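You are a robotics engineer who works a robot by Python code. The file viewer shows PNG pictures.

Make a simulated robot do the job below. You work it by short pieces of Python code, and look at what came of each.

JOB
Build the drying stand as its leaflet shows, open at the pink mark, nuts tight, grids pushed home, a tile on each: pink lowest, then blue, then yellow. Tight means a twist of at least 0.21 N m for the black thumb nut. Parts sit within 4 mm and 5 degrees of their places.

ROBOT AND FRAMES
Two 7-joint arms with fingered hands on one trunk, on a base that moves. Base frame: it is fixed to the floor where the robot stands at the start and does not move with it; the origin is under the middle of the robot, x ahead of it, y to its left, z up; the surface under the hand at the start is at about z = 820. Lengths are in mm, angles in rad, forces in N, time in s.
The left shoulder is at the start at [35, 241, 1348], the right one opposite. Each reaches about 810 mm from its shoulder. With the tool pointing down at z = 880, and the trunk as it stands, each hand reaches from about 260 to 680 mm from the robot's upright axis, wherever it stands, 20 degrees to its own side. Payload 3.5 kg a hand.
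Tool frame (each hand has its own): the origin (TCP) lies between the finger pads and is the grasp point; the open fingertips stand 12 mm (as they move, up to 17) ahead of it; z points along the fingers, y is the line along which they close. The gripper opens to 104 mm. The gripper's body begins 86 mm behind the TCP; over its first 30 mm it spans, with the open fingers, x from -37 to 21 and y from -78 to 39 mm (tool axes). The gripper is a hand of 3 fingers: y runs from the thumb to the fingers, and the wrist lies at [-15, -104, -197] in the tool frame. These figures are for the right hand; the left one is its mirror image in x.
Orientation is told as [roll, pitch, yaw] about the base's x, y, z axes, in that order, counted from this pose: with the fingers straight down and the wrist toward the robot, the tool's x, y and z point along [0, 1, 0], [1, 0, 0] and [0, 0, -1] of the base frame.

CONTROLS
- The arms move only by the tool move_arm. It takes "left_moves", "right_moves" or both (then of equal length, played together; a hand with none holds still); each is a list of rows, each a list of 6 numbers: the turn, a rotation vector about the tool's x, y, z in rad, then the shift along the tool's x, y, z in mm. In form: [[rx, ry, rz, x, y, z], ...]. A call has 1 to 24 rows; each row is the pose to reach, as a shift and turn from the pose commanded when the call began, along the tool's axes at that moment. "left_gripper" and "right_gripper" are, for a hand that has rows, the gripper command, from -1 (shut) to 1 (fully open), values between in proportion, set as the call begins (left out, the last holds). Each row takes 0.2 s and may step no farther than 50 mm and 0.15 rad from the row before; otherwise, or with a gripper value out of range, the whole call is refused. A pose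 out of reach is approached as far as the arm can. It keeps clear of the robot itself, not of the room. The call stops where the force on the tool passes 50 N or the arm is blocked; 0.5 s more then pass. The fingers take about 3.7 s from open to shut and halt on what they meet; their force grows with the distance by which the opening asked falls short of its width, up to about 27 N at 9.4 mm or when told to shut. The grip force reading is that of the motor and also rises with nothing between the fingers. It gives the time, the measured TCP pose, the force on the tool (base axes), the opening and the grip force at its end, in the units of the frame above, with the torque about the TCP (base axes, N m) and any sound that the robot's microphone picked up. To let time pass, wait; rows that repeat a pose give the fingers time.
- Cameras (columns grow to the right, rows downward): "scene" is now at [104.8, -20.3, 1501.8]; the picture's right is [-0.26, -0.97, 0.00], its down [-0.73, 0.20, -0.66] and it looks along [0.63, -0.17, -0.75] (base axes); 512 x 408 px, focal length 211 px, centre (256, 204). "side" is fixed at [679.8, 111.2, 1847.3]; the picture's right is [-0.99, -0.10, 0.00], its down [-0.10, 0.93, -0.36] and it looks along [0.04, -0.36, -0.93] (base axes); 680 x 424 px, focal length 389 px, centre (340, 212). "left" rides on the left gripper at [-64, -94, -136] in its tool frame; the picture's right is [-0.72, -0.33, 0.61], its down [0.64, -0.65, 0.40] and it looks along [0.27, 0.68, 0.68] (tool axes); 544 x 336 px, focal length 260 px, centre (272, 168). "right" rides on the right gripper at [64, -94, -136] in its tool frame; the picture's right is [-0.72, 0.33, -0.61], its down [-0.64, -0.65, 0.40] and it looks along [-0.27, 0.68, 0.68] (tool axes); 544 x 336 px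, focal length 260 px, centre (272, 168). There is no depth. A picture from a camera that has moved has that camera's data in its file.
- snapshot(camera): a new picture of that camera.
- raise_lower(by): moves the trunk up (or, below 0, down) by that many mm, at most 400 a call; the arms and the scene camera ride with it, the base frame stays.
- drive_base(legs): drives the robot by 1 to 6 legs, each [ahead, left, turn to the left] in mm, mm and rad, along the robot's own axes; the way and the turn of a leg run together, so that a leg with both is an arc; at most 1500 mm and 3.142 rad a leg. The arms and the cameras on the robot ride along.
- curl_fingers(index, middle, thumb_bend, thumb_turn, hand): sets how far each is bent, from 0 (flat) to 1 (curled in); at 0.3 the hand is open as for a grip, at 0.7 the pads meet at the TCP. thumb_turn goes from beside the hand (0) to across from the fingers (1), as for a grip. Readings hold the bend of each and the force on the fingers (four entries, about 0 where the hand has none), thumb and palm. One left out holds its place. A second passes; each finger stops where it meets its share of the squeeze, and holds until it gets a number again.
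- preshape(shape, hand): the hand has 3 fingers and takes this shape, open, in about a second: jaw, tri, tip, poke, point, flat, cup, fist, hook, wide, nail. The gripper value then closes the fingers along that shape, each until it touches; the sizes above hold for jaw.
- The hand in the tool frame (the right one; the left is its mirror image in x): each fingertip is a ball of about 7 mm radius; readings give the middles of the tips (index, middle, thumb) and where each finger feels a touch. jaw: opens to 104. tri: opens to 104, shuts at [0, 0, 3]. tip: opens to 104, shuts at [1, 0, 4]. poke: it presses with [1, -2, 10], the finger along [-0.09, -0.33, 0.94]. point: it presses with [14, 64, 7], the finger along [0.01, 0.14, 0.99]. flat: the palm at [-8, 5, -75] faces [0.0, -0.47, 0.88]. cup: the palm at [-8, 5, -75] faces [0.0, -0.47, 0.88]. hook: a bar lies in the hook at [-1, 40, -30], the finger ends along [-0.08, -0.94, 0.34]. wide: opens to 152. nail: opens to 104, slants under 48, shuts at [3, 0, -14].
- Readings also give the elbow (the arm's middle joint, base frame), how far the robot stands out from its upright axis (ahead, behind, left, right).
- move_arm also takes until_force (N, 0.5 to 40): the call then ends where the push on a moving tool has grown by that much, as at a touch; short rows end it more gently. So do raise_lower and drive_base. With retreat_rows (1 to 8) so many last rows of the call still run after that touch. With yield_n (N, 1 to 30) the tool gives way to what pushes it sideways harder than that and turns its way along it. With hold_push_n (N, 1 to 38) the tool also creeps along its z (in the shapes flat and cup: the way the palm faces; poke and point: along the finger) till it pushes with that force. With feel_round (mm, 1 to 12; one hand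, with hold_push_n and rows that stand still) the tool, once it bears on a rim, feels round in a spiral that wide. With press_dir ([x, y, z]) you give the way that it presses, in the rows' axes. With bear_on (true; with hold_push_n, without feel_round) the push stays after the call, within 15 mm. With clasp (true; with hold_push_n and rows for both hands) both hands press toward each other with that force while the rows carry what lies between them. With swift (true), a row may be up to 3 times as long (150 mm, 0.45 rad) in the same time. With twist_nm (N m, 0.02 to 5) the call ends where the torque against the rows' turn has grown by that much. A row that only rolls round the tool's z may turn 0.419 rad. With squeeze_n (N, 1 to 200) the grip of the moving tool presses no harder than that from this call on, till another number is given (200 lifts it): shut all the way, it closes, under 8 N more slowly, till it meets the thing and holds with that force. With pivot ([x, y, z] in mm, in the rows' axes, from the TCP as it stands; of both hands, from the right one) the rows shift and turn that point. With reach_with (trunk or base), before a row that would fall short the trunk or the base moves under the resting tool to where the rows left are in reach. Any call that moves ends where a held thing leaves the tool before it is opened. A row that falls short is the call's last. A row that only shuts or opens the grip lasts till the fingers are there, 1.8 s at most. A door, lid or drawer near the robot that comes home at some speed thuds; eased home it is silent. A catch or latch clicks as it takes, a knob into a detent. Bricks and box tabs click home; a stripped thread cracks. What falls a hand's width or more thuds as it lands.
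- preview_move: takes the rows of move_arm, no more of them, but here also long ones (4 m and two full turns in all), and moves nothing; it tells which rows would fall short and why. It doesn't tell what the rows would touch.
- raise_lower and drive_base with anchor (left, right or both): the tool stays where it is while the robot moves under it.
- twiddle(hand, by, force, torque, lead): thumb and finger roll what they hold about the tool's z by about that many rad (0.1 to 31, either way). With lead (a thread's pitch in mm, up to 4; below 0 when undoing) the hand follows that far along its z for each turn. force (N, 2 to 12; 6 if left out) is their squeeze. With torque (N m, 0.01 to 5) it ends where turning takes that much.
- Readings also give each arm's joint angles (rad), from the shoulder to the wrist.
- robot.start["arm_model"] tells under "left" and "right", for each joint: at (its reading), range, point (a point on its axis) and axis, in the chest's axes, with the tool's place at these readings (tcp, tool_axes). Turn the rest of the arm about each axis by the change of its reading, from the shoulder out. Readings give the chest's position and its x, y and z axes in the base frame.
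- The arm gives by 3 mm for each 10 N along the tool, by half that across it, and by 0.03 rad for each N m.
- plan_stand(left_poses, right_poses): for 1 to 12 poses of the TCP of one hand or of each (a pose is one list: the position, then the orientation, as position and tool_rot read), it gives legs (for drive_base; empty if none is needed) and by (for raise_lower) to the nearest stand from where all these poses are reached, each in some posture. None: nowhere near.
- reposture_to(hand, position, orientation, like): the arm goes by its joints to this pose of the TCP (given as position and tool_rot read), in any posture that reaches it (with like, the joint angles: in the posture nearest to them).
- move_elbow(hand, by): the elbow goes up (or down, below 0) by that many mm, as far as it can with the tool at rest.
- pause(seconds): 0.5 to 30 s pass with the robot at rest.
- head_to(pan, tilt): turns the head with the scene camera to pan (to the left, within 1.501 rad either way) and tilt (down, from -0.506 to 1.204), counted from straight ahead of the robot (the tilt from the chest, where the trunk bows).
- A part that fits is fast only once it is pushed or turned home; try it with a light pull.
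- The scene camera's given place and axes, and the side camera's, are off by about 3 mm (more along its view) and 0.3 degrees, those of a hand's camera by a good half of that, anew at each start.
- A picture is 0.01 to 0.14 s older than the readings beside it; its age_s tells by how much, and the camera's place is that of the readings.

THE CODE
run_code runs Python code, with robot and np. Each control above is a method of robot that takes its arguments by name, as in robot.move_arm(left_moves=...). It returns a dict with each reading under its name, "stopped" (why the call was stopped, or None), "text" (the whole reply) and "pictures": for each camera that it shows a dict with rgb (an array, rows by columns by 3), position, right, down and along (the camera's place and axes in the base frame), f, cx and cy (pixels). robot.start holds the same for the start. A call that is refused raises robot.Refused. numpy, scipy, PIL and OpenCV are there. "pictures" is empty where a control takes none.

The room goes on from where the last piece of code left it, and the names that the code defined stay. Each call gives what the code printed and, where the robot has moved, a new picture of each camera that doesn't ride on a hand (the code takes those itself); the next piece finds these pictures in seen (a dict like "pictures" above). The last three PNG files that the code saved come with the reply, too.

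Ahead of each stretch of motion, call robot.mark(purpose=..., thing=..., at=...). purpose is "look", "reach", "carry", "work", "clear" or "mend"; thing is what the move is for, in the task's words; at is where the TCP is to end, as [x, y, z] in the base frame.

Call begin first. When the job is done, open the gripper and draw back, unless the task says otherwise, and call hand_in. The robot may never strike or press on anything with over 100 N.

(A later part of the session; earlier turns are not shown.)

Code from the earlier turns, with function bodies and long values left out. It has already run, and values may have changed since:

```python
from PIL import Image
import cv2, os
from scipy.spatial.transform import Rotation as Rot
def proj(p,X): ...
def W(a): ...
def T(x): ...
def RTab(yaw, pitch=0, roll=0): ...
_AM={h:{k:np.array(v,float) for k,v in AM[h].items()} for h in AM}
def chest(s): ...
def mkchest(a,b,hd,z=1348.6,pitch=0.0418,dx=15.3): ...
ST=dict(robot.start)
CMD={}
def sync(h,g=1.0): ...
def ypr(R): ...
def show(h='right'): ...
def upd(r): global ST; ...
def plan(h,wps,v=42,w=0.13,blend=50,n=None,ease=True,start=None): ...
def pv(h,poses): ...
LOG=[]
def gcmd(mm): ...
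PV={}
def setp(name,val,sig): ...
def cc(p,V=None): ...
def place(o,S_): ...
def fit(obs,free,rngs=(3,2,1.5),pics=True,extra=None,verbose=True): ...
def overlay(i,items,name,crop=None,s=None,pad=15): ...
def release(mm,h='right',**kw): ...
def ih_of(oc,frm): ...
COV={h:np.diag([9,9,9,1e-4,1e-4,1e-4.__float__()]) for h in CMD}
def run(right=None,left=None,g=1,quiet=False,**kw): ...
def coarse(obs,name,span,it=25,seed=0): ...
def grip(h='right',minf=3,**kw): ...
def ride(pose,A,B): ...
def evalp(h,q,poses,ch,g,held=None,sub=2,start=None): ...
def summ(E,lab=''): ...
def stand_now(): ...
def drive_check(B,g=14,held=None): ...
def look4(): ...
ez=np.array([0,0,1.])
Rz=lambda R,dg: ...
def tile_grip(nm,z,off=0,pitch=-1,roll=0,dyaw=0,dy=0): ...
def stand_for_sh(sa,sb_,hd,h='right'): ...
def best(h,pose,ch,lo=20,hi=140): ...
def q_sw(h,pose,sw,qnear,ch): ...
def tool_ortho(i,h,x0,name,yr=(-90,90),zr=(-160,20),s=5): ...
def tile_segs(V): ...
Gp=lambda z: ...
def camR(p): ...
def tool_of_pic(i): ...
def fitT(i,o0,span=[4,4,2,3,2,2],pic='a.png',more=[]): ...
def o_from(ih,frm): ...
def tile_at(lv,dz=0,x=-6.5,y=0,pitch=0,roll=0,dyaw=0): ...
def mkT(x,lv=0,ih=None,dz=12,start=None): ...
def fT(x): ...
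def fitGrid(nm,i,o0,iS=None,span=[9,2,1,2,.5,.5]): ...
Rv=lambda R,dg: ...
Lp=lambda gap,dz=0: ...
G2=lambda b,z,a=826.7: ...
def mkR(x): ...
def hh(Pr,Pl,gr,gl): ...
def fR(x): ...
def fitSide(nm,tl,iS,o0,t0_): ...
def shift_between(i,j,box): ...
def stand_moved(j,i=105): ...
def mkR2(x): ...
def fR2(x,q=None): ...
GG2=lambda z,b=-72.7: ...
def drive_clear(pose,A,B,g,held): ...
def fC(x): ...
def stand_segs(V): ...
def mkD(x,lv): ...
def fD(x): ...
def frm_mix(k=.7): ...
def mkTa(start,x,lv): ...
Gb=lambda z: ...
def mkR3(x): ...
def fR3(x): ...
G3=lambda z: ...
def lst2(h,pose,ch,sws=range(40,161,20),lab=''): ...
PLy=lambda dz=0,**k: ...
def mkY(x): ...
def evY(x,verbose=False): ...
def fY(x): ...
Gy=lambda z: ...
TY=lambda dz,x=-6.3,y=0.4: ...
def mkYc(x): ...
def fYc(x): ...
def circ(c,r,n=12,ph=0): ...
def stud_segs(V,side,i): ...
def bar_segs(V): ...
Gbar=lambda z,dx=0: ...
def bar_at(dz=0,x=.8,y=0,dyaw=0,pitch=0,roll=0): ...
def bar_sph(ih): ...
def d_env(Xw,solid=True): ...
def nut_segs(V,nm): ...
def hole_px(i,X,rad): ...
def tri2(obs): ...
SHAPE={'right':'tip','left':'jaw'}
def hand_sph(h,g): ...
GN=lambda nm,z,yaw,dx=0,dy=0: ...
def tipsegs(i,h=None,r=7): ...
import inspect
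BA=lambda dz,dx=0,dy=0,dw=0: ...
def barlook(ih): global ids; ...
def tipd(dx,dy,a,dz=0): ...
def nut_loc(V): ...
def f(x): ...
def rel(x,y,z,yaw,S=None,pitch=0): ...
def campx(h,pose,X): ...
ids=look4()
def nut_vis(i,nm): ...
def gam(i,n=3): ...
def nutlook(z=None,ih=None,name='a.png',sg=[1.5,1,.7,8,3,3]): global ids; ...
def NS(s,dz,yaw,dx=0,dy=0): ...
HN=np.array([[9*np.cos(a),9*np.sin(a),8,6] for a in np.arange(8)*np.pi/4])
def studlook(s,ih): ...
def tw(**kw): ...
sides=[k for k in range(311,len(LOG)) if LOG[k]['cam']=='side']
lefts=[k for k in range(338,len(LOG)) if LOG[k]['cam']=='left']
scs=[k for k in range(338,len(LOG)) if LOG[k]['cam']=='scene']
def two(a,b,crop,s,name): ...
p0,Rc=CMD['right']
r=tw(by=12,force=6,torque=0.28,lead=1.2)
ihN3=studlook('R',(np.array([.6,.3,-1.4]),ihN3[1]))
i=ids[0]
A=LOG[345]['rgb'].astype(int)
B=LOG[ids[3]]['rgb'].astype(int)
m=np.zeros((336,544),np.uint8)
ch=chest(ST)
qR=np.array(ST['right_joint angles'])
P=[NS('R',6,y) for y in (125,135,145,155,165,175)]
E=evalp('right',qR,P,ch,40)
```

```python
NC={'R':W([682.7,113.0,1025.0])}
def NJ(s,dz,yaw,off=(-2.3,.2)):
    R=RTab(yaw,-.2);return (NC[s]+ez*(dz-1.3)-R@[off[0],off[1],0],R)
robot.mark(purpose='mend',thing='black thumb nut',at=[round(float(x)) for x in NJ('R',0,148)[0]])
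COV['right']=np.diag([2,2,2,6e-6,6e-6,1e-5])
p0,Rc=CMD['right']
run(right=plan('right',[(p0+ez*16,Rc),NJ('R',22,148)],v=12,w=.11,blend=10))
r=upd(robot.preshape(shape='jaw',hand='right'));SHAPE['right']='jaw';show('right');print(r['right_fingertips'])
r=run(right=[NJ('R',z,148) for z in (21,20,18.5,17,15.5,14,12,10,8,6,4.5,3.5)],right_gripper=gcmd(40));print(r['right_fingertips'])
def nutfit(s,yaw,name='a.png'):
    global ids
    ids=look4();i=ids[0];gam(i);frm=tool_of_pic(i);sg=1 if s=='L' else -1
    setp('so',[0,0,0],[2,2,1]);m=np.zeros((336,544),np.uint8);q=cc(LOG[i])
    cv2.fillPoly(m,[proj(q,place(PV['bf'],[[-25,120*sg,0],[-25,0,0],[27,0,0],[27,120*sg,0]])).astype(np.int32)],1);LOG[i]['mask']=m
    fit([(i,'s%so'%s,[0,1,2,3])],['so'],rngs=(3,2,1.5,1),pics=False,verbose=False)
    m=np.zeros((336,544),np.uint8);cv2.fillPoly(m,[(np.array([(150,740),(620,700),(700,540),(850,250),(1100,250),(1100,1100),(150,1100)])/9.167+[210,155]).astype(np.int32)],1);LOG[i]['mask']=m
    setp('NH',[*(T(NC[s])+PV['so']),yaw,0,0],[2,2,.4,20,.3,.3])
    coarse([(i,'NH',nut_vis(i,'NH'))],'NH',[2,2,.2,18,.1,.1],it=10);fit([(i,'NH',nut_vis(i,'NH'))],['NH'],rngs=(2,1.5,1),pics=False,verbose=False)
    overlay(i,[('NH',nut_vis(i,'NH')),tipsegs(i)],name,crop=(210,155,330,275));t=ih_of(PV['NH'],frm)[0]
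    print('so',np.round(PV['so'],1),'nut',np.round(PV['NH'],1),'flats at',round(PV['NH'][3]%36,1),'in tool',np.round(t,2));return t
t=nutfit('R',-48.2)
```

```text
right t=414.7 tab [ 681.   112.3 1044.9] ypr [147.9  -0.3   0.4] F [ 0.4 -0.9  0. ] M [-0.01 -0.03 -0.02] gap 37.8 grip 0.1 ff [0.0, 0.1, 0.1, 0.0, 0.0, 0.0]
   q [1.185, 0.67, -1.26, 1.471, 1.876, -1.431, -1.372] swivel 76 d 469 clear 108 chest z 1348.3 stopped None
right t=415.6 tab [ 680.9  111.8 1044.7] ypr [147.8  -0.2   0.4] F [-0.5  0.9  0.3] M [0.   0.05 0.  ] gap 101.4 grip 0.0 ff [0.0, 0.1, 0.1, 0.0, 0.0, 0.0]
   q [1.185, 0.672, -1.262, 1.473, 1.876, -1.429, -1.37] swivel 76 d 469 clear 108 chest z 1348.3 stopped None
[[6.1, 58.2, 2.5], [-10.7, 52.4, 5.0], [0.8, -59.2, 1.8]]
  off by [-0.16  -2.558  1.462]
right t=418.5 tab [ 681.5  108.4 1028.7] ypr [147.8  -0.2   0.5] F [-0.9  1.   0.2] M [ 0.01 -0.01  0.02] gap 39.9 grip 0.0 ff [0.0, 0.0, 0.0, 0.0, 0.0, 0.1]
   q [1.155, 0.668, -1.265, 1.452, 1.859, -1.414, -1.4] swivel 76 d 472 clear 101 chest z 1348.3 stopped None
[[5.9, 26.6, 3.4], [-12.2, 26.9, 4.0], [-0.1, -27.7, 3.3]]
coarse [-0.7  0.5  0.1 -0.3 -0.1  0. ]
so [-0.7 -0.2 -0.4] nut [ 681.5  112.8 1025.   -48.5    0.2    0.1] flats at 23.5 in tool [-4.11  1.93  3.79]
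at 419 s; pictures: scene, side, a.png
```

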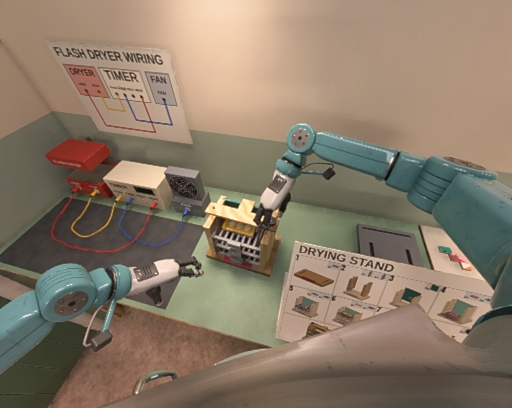

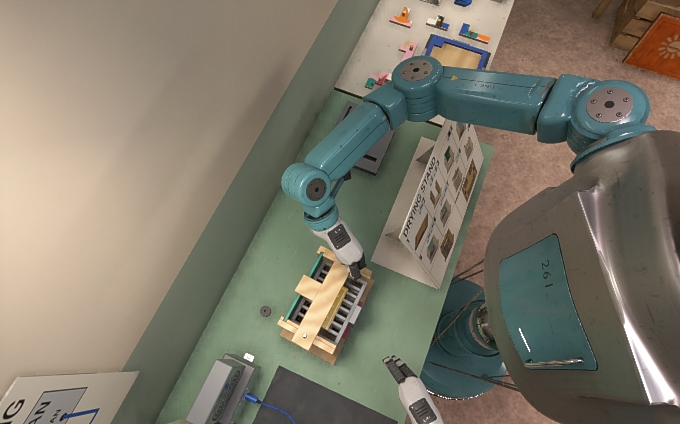

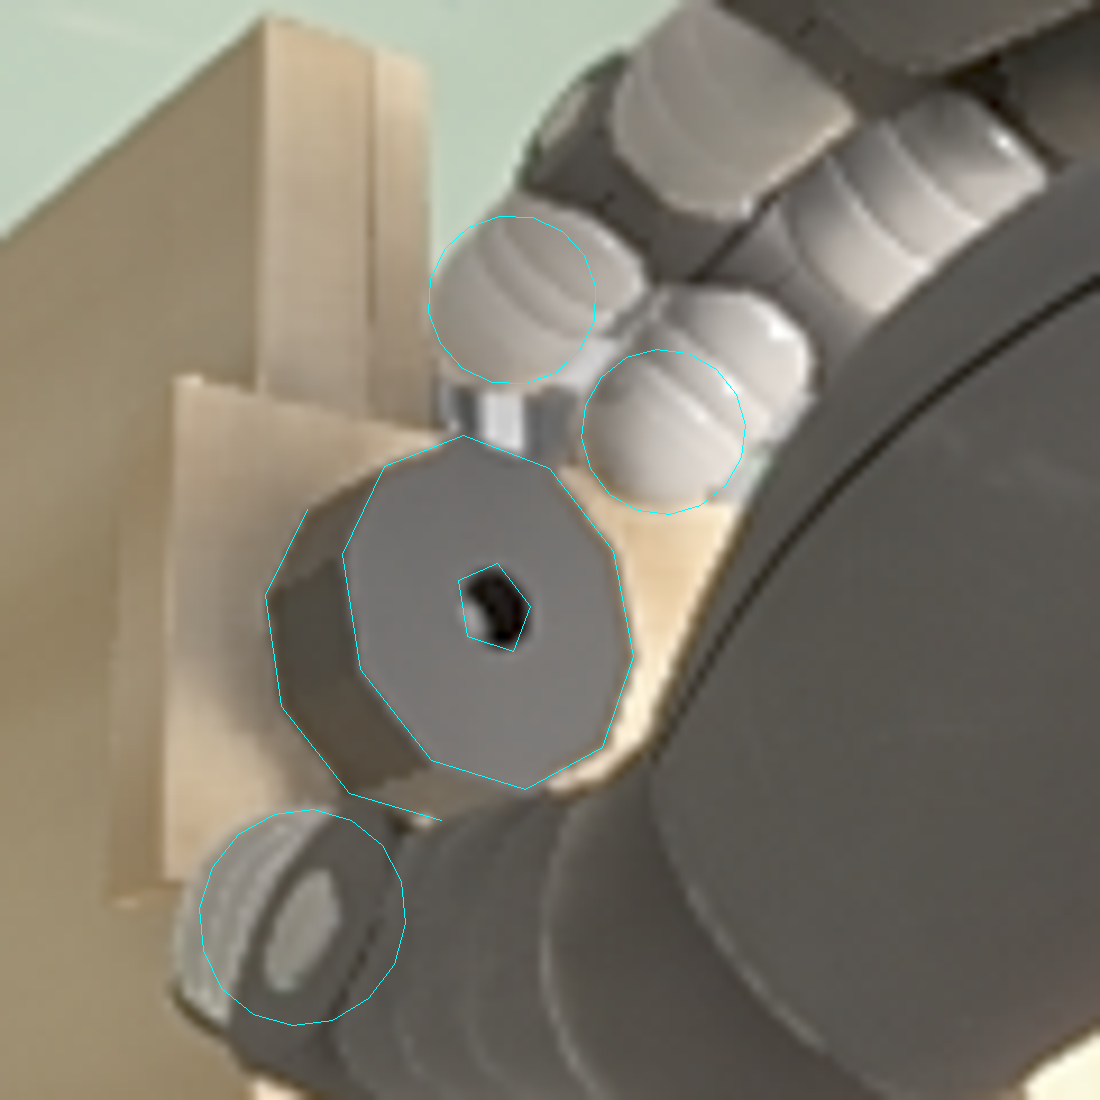

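```python
p0,Rc=CMD['right'];d=t-[-2.3,.4,-1.5]
r=run(right=[(p0+Rc@(d*f_),Rc) for f_ in (.45,.8,1)],right_gripper=gcmd(32),g=0)
t=nutfit('R',-48.2);print(r['right_fingertips'])
```

```text
right t=419.5 tab [ 681.6  113.  1023.6] ypr [147.8  -0.2   0.3] F [ 0.4  0.2 -0.2] M [ 0.02 -0.    0.  ] gap 31.9 grip 0.1 ff [0.0, 0.1, 0.0, 0.0, 0.0, 0.1]
   q [1.15, 0.654, -1.267, 1.44, 1.852, -1.407, -1.405] swivel 76 d 474 clear 98 chest z 1348.3 stopped None
coarse [-0.6  0.2  0.2 -3.7 -0.   0.1]
so [-0.   1.5 -1. ] nut [ 682.3  114.4 1024.3  -48.2    0.3    0.1] flats at 23.8 in tool [-1.68 -0.62 -1.21]
[[6.3, 20.8, 4.7], [-10.4, 24.5, 4.2], [-0.6, -22.7, 2.8]]
at 420 s; pictures: scene, side, a.png
```

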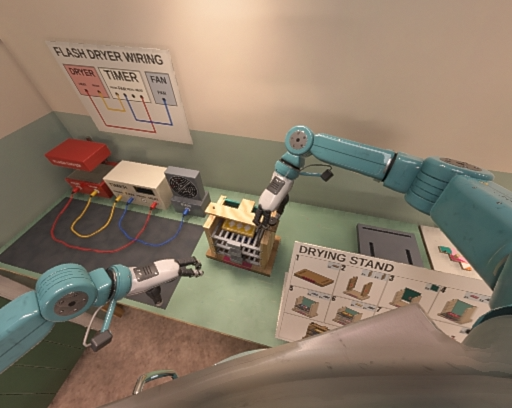

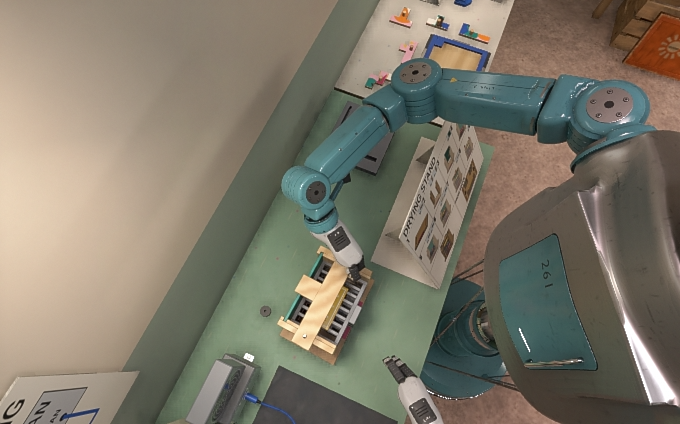

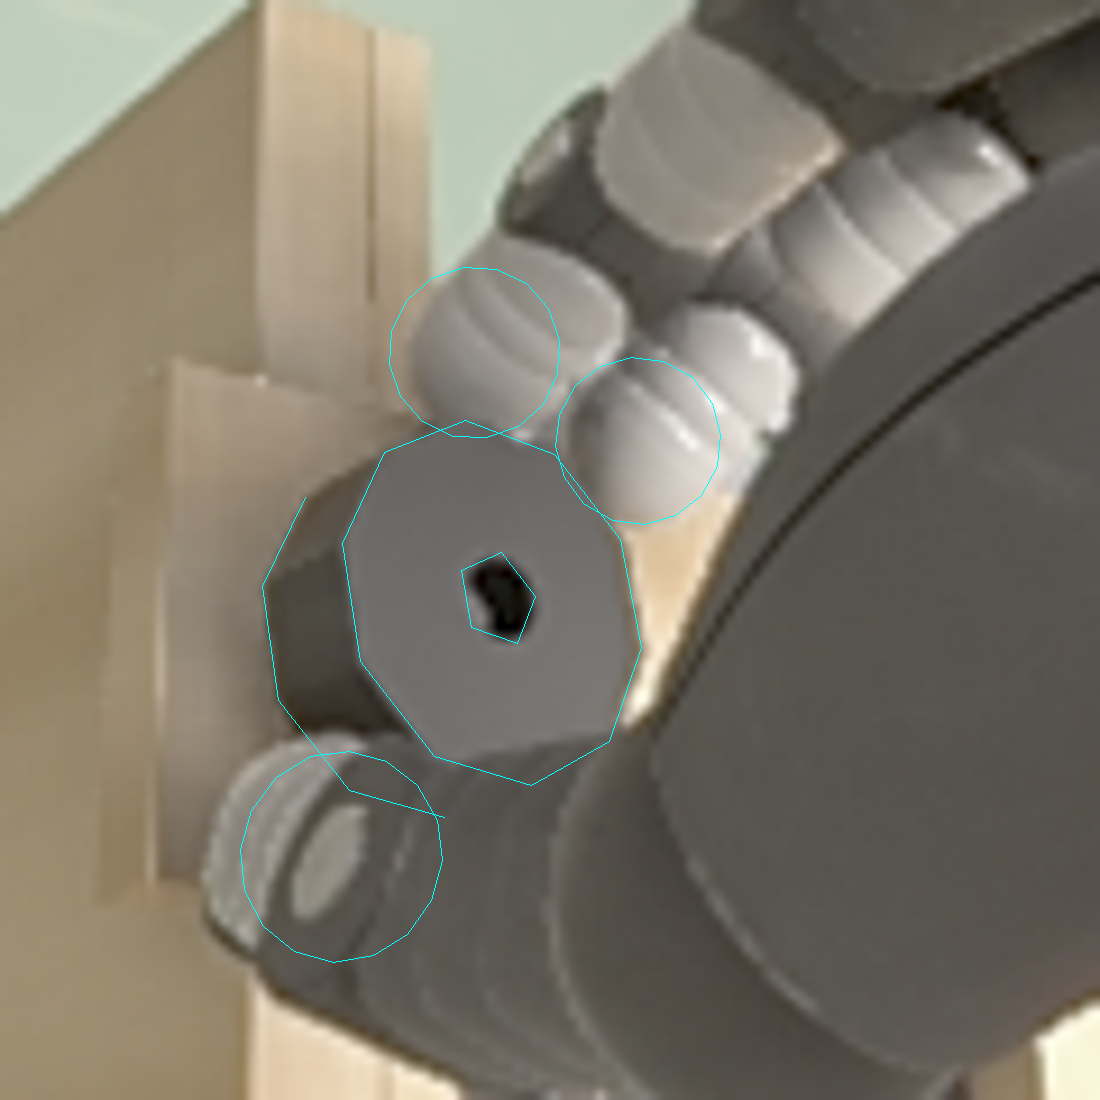

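```python
robot.mark(purpose='work',thing='black thumb nut',at=[round(float(x)) for x in NJ('R',0,148)[0]])
r=grip('right',minf=6,squeeze_n=26)
t=nutfit('R',-48.2)
```

```text
right t=421.1 tab [ 681.6  112.3 1023.2] ypr [147.8  -0.2   0.4] F [ 0.9 -0.9  0. ] M [-0.01 -0.    0.02] gap 18.5 grip 18.2 ff [9.7, 6.4, 0.1, 0.0, 17.3, 0.0]
   q [1.148, 0.656, -1.267, 1.44, 1.852, -1.407, -1.405] swivel 76 d 474 clear 98 chest z 1348.3 stopped None
   tips [[7.0, 15.0, 3.0], [-11.2, 13.9, 4.2], [-0.1, -19.0, 3.6]] touch [[4.1, 11.5, 3.3], [-9.4, 10.5, 3.6], [-0.5, -13.9, 3.1]]
coarse [-0.7  0.2  0.1 -0.4  0.  -0. ]
so [-0.   1.7 -1.1] nut [ 682.2  114.6 1024.3  -48.4    0.3    0.1] flats at 23.6 in tool [-2.04 -0.28 -1.21]
at 421 s; pictures: scene, side, a.png
```

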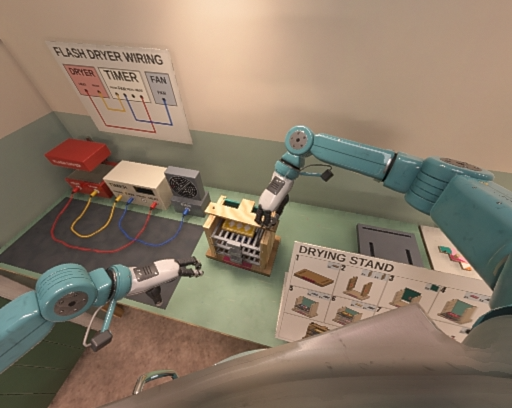

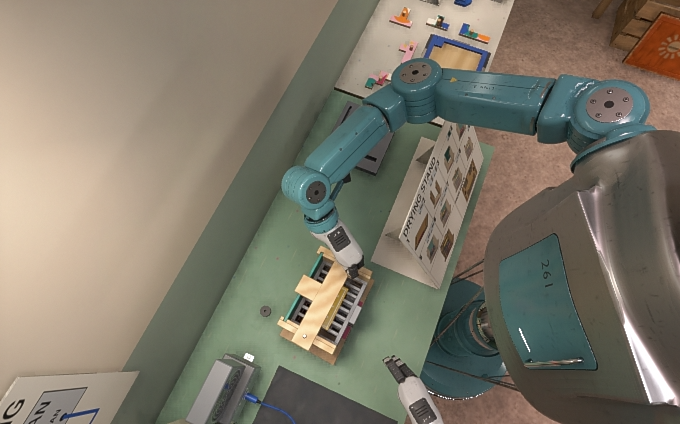

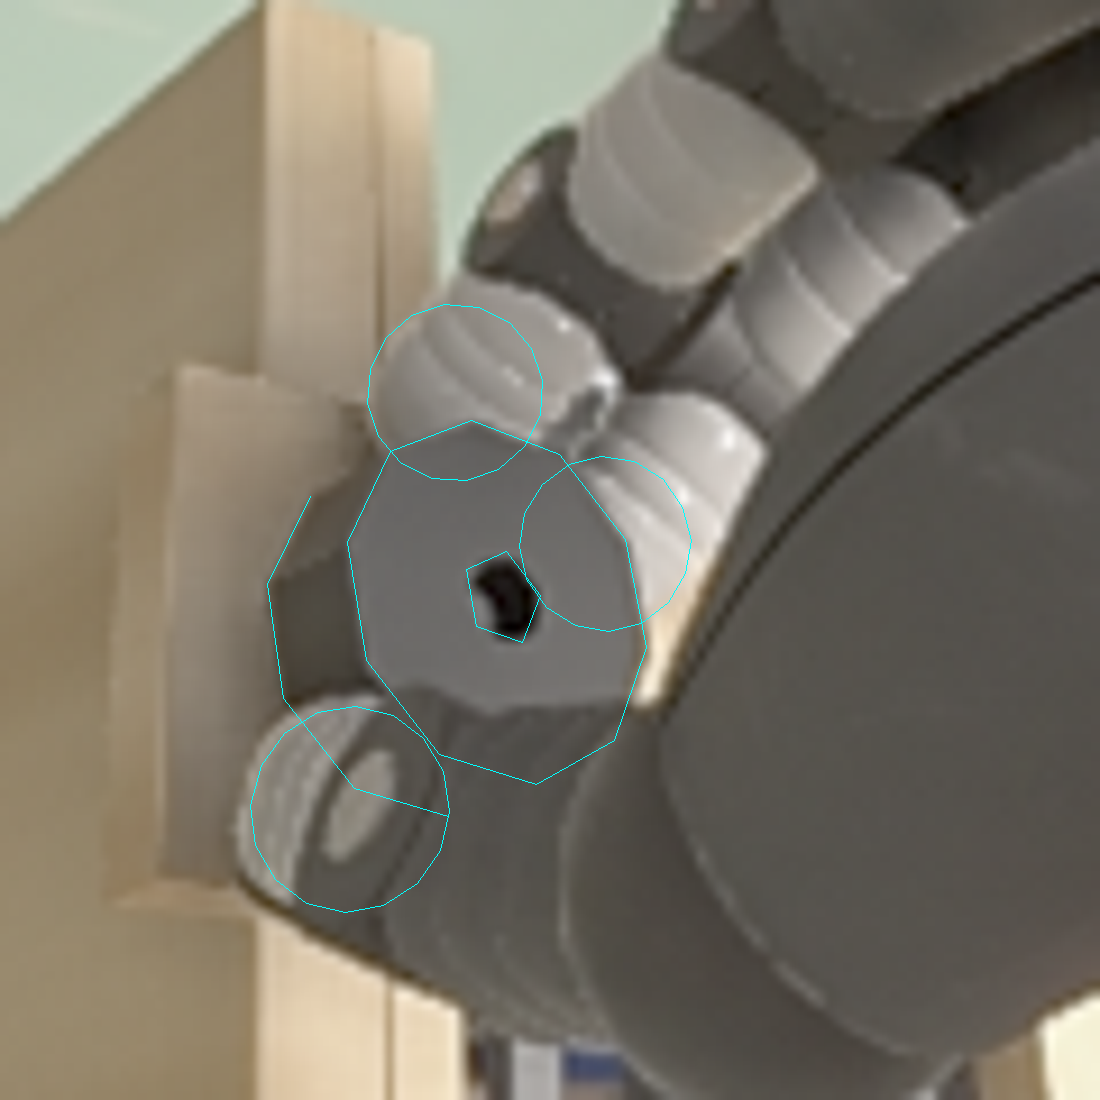

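```python
def turn(c,ang,step=.03,**kw):
    p0,Rc=CMD['right'];pc=p0+Rc@[c[0],c[1],0];n=int(np.ceil(abs(ang)/step));P=[]
    for a in np.linspace(0,ang,n+1)[1:]:
        Q=Rot.from_rotvec([0,0,-a]).as_matrix();P.append((pc+Q@(p0-pc),Q@Rc))
    r=run(right=P,g=0,**kw);print('   tips',r['right_fingertips'],r.get('right_touch'),[l for l in r['text'].split('\n') if 'sound' in l or 'heard' in l]);return r
r=turn(t,.33,twist_nm=.28)
t=nutfit('R',-55)
```

```text
right t=425.9 tab [ 681.7  113.2 1023.1] ypr [129.7  -0.2  -0.1] F [-0.8 -2.2  2.3] M [0.02 0.03 0.27] gap 18.7 grip 25.9 ff [18.6, 6.8, 0.0, 0.1, 26.6, 0.0]
   q [1.117, 0.766, -1.271, 1.602, 1.785, -1.183, -1.096] swivel 78 d 445 clear 97 chest z 1347.9 stopped None
   tips [[5.7, 14.7, 3.7], [-11.9, 14.4, 3.0], [0.0, -19.5, 2.0]] [[4.7, 12.1, 3.6], [-9.8, 9.5, 3.6], [0.8, -15.1, 1.9]] []
coarse [-0.4  0.6  0.  -7.7  0.  -0. ]
so [ 0.4 -0.5 -0.1] nut [ 682.8  112.6 1025.4  -59.5    0.3    0.1] flats at 12.5 in tool [-1.33 -0.12 -1.33]
at 426 s; pictures: scene, side, a.png
```

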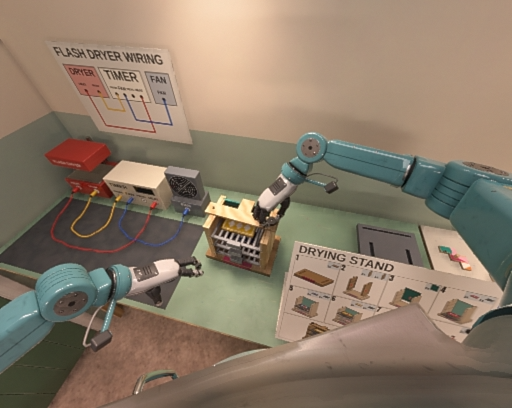

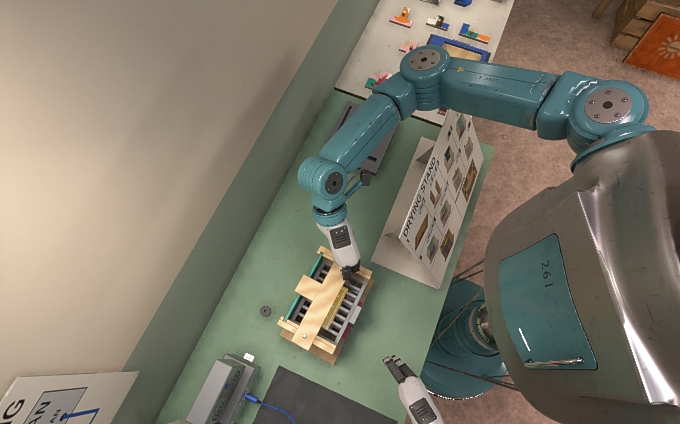

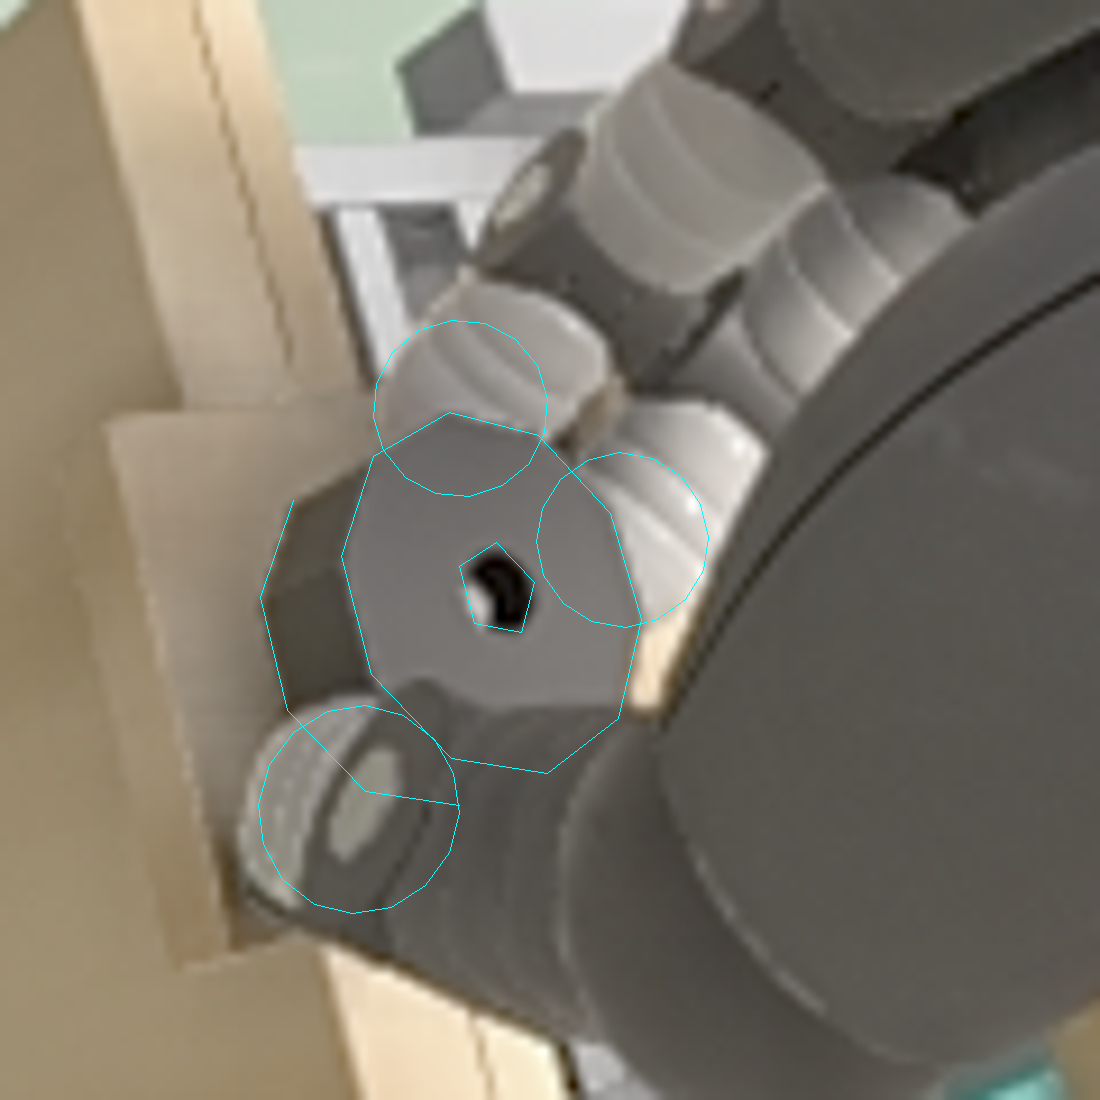

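```python
r0=robot.snapshot(camera='right');print([ (k,r0[k]) for k in r0 if 'torque' in k])
r=turn((-1,0),.07,step=.025)
t=nutfit('R',-62)
```

```text
[]
right t=426.8 tab [ 681.7  113.2 1023.2] ypr [125.8  -0.2  -0. ] F [-1.6 -1.1 -1.4] M [-0.02  0.02  0.29] gap 18.4 grip 26.6 ff [18.7, 7.0, 0.0, 0.1, 26.0, 0.1]
   q [1.107, 0.787, -1.269, 1.634, 1.761, -1.141, -1.023] swivel 78 d 439 clear 97 chest z 1347.9 stopped None
   tips [[6.5, 16.2, 3.7], [-11.9, 14.4, 3.0], [0.0, -19.5, 2.0]] [[5.0, 12.8, 2.3], [-9.4, 10.0, 2.7], [0.5, -14.5, 2.3]] []
coarse [-0.2  0.4  0.2 -7.4  0.1  0.1]
so [ 0.5 -0.2 -0.7] nut [ 683.2  113.  1024.7  -63.3    0.3    0.1] flats at 8.7 in tool [-0.98 -0.08 -1.44]
at 427 s; pictures: scene, side, a.png
```

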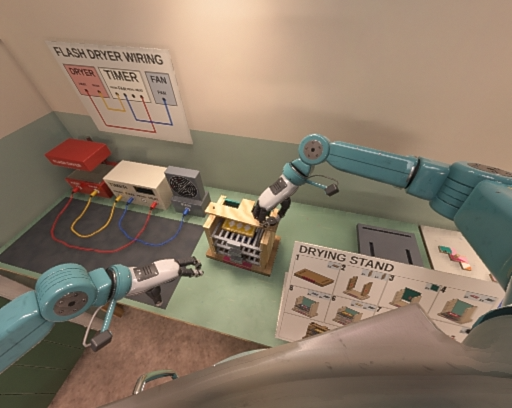

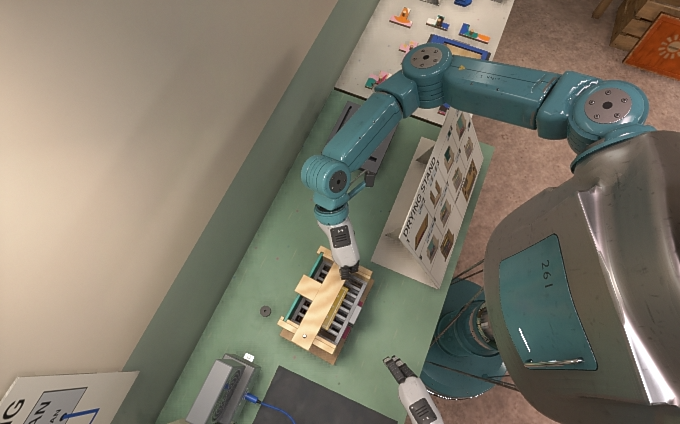

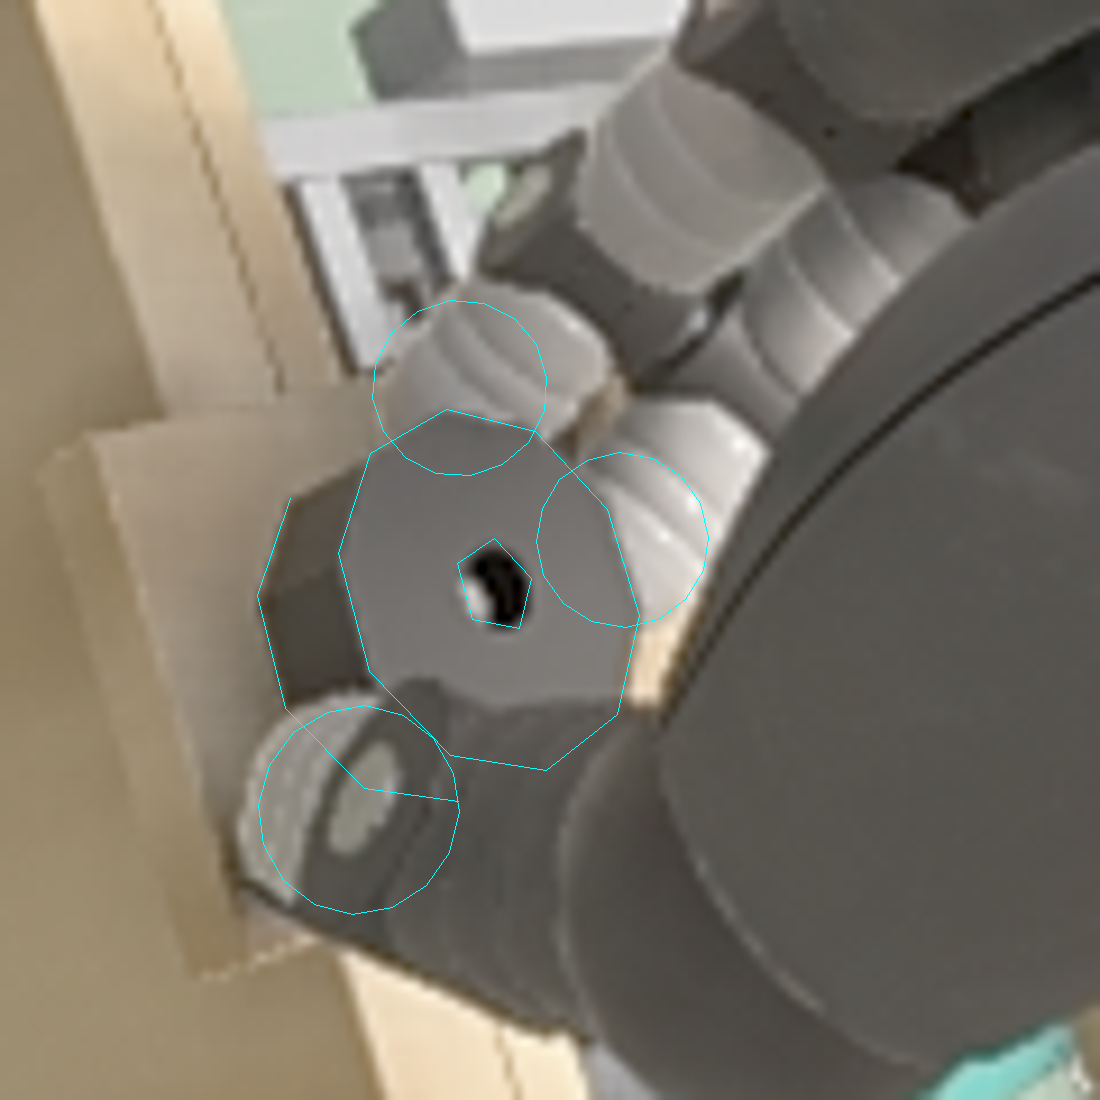

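```python
setp('NL',[831,272.5,836,0,0,0],[1.5,1.5,.4,20,.1,.1])
ob=[(k,'NL',list(range(10))) for k in (138,134)]
coarse(ob,'NL',[1.5,1.5,.2,18,.05,.05],it=10);fit([(k,'NL',nut_vis(k,'NL')) for k in (138,134,231,223,130)]+[(ids[3],'NL',list(range(10)))],['NL'],rngs=(2,1.5,1))
print('flats',PV['NL'][3]%36+np.arange(5)*36);overlay(138,[('NL',nut_vis(138,'NL'))],'a.png')
PV['nL']=PV['NL'][:3].copy()
qR=np.array(ST['right_joint angles']);A=stand_now();up=(CMD['right'][0]+ez*40,CMD['right'][1]);qU=evalp('right',qR,[up],chest(ST),40)['q'][-1]
for SDc in [(290,130,38),(290,160,35),(300,180,32),(300,200,30),(290,150,45)]:
    chD=mkchest(*SDc);s0=ride(up,A,SDc);print(SDc,np.round(T(s0[0])),np.round(ypr(s0[1])))
    for yw in (95,105,115):
        P=plan('right',[GN('nL',1060,yw+8),GN('nL',900,yw),GN('nL',835,yw)],start=s0);E=evalp('right',qU,P,chD,41,start=s0);summ(E,'  to nut %d'%yw)
        P2=plan('right',[GN('nL',1058,yw+5),NS('L',25,135),NS('L',7,135)],start=P[-1]);E2=evalp('right',E['q'][-1],P2,chD,25,HN,start=P[-1]);summ(E2,'     to stud');print('        ',np.round(E['env'][:-1].min()),np.round(E2['env'][:-4].min()))
```

```text
coarse [-0.2  0.8  0.2 -3.4 -0.   0. ]
NL [830.25, 272.42, 836.35, -2.53, -0.01, 0.03] +-[0.31, 0.45, 0.31, 1.22, 0.1, 0.1]
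pic130 [0.2922, -0.3205, 0.2991, 0.0012, 0.0013, 0.0002] 
pic134 [-0.1702, 1.0019, 0.2086, -0.0021, -0.0003, -0.0003] 
pic138 [-0.1596, 0.1323, 0.1169, -0.0004, -0.0003, -0.0001] 
pic223 [-0.2592, -0.4588, -0.0179, 0.0012, -0.0008, -0.0004] 
pic231 [0.1269, -0.1735, -0.0837, 0.0005, 0.0003, 0.0] 
rms [(138, 'NL', 0.09), (134, 'NL', 0.08), (231, 'NL', 0.1), (223, 'NL', 0.13), (130, 'NL', 0.16)]
flats [ 33.468  69.468 105.468 141.468 177.468]
(290, 130, 38) [ 719.  273. 1063.] [134.  -0.   0.]
  to nut 95 n=11 sw 77..78 dmax 542 leaf 67 env 4 margin 0.84 q6max -0.65 sing2 0.70 maxdq 0.16 [ 0.83  0.58 -1.23  0.95  1.72 -0.65 -1.04]
     to stud n=11 sw 80..77 dmax 529 leaf 81 env 3 margin 0.81 q6max -0.67 sing2 0.70 maxdq 0.15 [ 1.15  0.75 -1.29  1.69  1.73 -1.14 -0.91]
         5.0 5.0
  to nut 105 n=9 sw 77..76 dmax 557 leaf 66 env 19 margin 0.76 q6max -0.81 sing2 0.74 maxdq 0.19 [ 0.86  0.51 -1.19  0.79  1.83 -0.81 -1.33]
     to stud n=10 sw 77..77 dmax 545 leaf 78 env 3 margin 0.81 q6max -0.81 sing2 0.74 maxdq 0.17 [ 1.15  0.75 -1.28  1.69  1.73 -1.14 -0.91]
         19.0 20.0
  to nut 115 n=9 sw 77..73 dmax 572 leaf 66 env 3 margin 0.54 q6max -0.96 sing2 0.76 maxdq 0.23 [ 0.91  0.41 -1.17  0.57  1.89 -0.97 -1.61]
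     to stud n=10 sw 75..77 dmax 561 leaf 78 env 3 margin 0.70 q6max -0.97 sing2 0.78 maxdq 0.20 [ 1.15  0.75 -1.28  1.69  1.73 -1.14 -0.91]
         4.0 6.0
(290, 160, 35) [ 726.  280. 1063.] [131.  -0.   0.]
  to nut 95 n=10 sw 77..78 dmax 541 leaf 60 env 4 margin 0.84 q6max -0.68 sing2 0.71 maxdq 0.17 [ 0.83  0.58 -1.23  0.96  1.74 -0.68 -1.09]
     to stud n=11 sw 80..77 dmax 528 leaf 73 env 3 margin 0.78 q6max -0.69 sing2 0.70 maxdq 0.15 [ 1.15  0.76 -1.29  1.72  1.75 -1.15 -0.94]
         5.0 5.0
  to nut 105 n=9 sw 77..76 dmax 556 leaf 60 env 19 margin 0.77 q6max -0.83 sing2 0.74 maxdq 0.18 [ 0.86  0.51 -1.19  0.81  1.84 -0.83 -1.37]
     to stud n=10 sw 77..77 dmax 544 leaf 72 env 3 margin 0.78 q6max -0.84 sing2 0.74 maxdq 0.17 [ 1.15  0.76 -1.28  1.72  1.75 -1.16 -0.94]
         20.0 20.0
  to nut 115 n=9 sw 77..74 dmax 571 leaf 61 env 4 margin 0.56 q6max -0.99 sing2 0.76 maxdq 0.22 [ 0.91  0.41 -1.18  0.59  1.89 -1.   -1.63]
     to stud n=10 sw 76..77 dmax 560 leaf 73 env 3 margin 0.72 q6max -0.99 sing2 0.78 maxdq 0.20 [ 1.14  0.76 -1.28  1.72  1.75 -1.16 -0.94]
         4.0 6.0
(300, 180, 32) [ 741.  277. 1063.] [128.  -0.   0.]
  to nut 95 n=10 sw 77..78 dmax 536 leaf 58 env 4 margin 0.84 q6max -0.68 sing2 0.72 maxdq 0.16 [ 0.83  0.58 -1.24  1.    1.72 -0.68 -1.09]
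     to stud n=11 sw 80..77 dmax 524 leaf 71 env 3 margin 0.74 q6max -0.70 sing2 0.71 maxdq 0.15 [ 1.15  0.75 -1.3   1.76  1.74 -1.16 -0.94]
         5.0 5.0
  to nut 105 n=9 sw 77..76 dmax 551 leaf 59 env 20 margin 0.82 q6max -0.84 sing2 0.75 maxdq 0.17 [ 0.86  0.51 -1.21  0.85  1.82 -0.84 -1.36]
     to stud n=10 sw 77..77 dmax 540 leaf 71 env 3 margin 0.75 q6max -0.85 sing2 0.76 maxdq 0.16 [ 1.14  0.75 -1.29  1.76  1.74 -1.16 -0.94]
         20.0 20.0
  to nut 115 n=9 sw 77..74 dmax 567 leaf 61 env 4 margin 0.63 q6max -0.99 sing2 0.77 maxdq 0.20 [ 0.9   0.42 -1.2   0.66  1.87 -0.99 -1.61]
     to stud n=10 sw 76..77 dmax 556 leaf 72 env 3 margin 0.75 q6max -1.00 sing2 0.79 maxdq 0.19 [ 1.14  0.75 -1.29  1.76  1.74 -1.17 -0.94]
         5.0 6.0
(300, 200, 30) [ 745.  282. 1063.] [126.  -0.   0.]
  to nut 95 n=10 sw 77..78 dmax 537 leaf 52 env 4 margin 0.84 q6max -0.71 sing2 0.72 maxdq 0.15 [ 0.83  0.58 -1.24  1.    1.74 -0.71 -1.13]
     to stud n=11 sw 79..77 dmax 524 leaf 65 env 3 margin 0.73 q6max -0.72 sing2 0.71 maxdq 0.15 [ 1.14  0.76 -1.29  1.77  1.75 -1.18 -0.97]
         5.0 5.0
  to nut 105 n=9 sw 77..76 dmax 552 leaf 54 env 20 margin 0.81 q6max -0.86 sing2 0.75 maxdq 0.17 [ 0.86  0.51 -1.21  0.85  1.83 -0.86 -1.4 ]
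     to stud n=10 sw 77..77 dmax 540 leaf 65 env 3 margin 0.73 q6max -0.87 sing2 0.76 maxdq 0.16 [ 1.14  0.76 -1.29  1.77  1.75 -1.18 -0.97]
         20.0 20.0
  to nut 115 n=9 sw 77..74 dmax 567 leaf 57 env 4 margin 0.62 q6max -1.01 sing2 0.77 maxdq 0.20 [ 0.9   0.42 -1.2   0.65  1.88 -1.02 -1.64]
     to stud n=10 sw 76..77 dmax 556 leaf 68 env 3 margin 0.73 q6max -1.02 sing2 0.79 maxdq 0.19 [ 1.14  0.76 -1.29  1.77  1.75 -1.18 -0.97]
         5.0 6.0
(290, 150, 45) [ 698.  344. 1063.] [141.  -0.   0.]
  to nut 95 n=12 sw 78..89 dmax 513 leaf 99 env 4 margin 0.80 q6max -0.53 sing2 0.44 maxdq 0.14 [ 0.73  0.84 -1.25  1.18  1.77 -0.53 -0.96]
     to stud n=11 sw 90..82 dmax 500 leaf 112 env 3 margin 0.61 q6max -0.55 sing2 0.42 maxdq 0.14 [ 1.08  1.01 -1.26  1.89  1.74 -1.06 -0.87]
         5.0 5.0
  to nut 105 n=10 sw 78..86 dmax 528 leaf 95 env 19 margin 0.82 q6max -0.69 sing2 0.50 maxdq 0.16 [ 0.75  0.79 -1.2   1.07  1.89 -0.69 -1.25]
     to stud n=10 sw 87..82 dmax 516 leaf 108 env 3 margin 0.62 q6max -0.70 sing2 0.47 maxdq 0.14 [ 1.08  1.01 -1.25  1.89  1.74 -1.06 -0.87]
         19.0 20.0
  to nut 115 n=10 sw 78..84 dmax 543 leaf 94 env 3 margin 0.82 q6max -0.85 sing2 0.55 maxdq 0.17 [ 0.78  0.72 -1.18  0.94  1.95 -0.85 -1.49]
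     to stud n=10 sw 85..82 dmax 531 leaf 106 env 3 margin 0.62 q6max -0.86 sing2 0.51 maxdq 0.15 [ 1.08  1.01 -1.25  1.89  1.74 -1.06 -0.86]
         4.0 6.0
at 427 s; pictures: a.png
```

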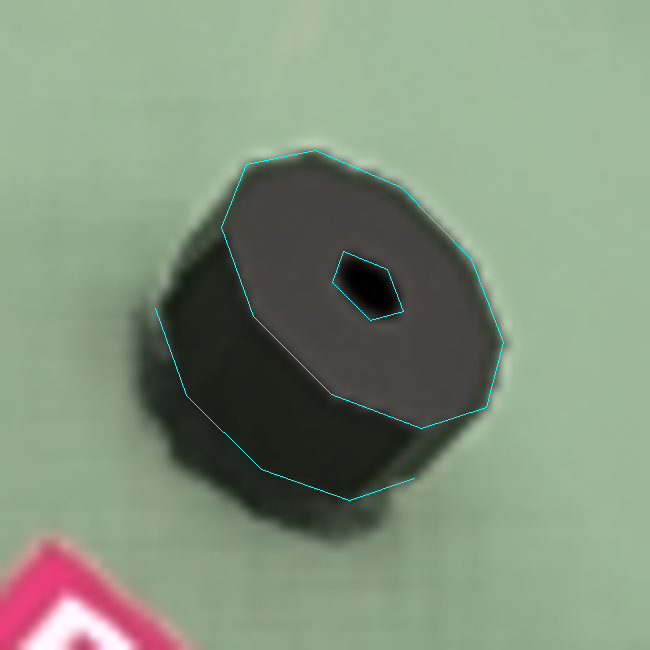

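```python
p0,Rc=CMD['right']
robot.mark(purpose='clear',thing='black thumb nut',at=[round(float(x)) for x in p0+ez*45])
r=release(42,'right')
r=run(right=[(p0+ez*z,Rc) for z in (8,24,39,45)])
robot.mark(purpose='reach',thing='black thumb nut',at=[round(float(x)) for x in GN('nL',834,105)[0]])
r=upd(robot.preshape(shape='tip',hand='right'));SHAPE['right']='tip'
ids=look4();idsR=ids
SD=(287,135,41);leg,cl=drive_check(SD,104)
Image.fromarray(LOG[ids[1]]['rgb']).crop((170,20,350,210)).resize((1080,1140),Image.BICUBIC).save('a.png')
Image.fromarray(LOG[ids[0]]['rgb']).crop((130,130,350,336)).resize((1100,1030),Image.BICUBIC).save('b.png')
```

```text
off by [1.844 1.7   0.366]
right t=428.3 tab [ 682.6  114.4 1022.9] ypr [125.2  -0.1  -0. ] F [-0.3  0.2 -1.3] M [ 0.03 -0.02  0.01] gap 43.1 grip 0.0 ff [0.0, 0.1, 0.0, 0.0, 0.0, 0.0]
   q [1.107, 0.789, -1.269, 1.637, 1.758, -1.136, -1.014] swivel 78 d 439 clear 97 chest z 1347.9 stopped None
  off by [0.545 2.138 1.154]
right t=429.4 tab [ 681.3  114.9 1068.7] ypr [125.1  -0.2  -0. ] F [ 0.9 -0.1  0.5] M [ 0.   -0.01 -0.04] gap 43.1 grip 0.0 ff [0.0, 0.0, 0.0, 0.0, 0.0, 0.0]
   q [1.189, 0.81, -1.253, 1.691, 1.796, -1.192, -0.941] swivel 78 d 428 clear 119 chest z 1350.0 stopped None
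drive [233.   39.4  28.9] -> (287, 135, 41) [99.16 47.55  0.21] {'right': 33, 'left': 96, 'arm': 118}
at 431 s; pictures: scene, side, a.png, b.png
```

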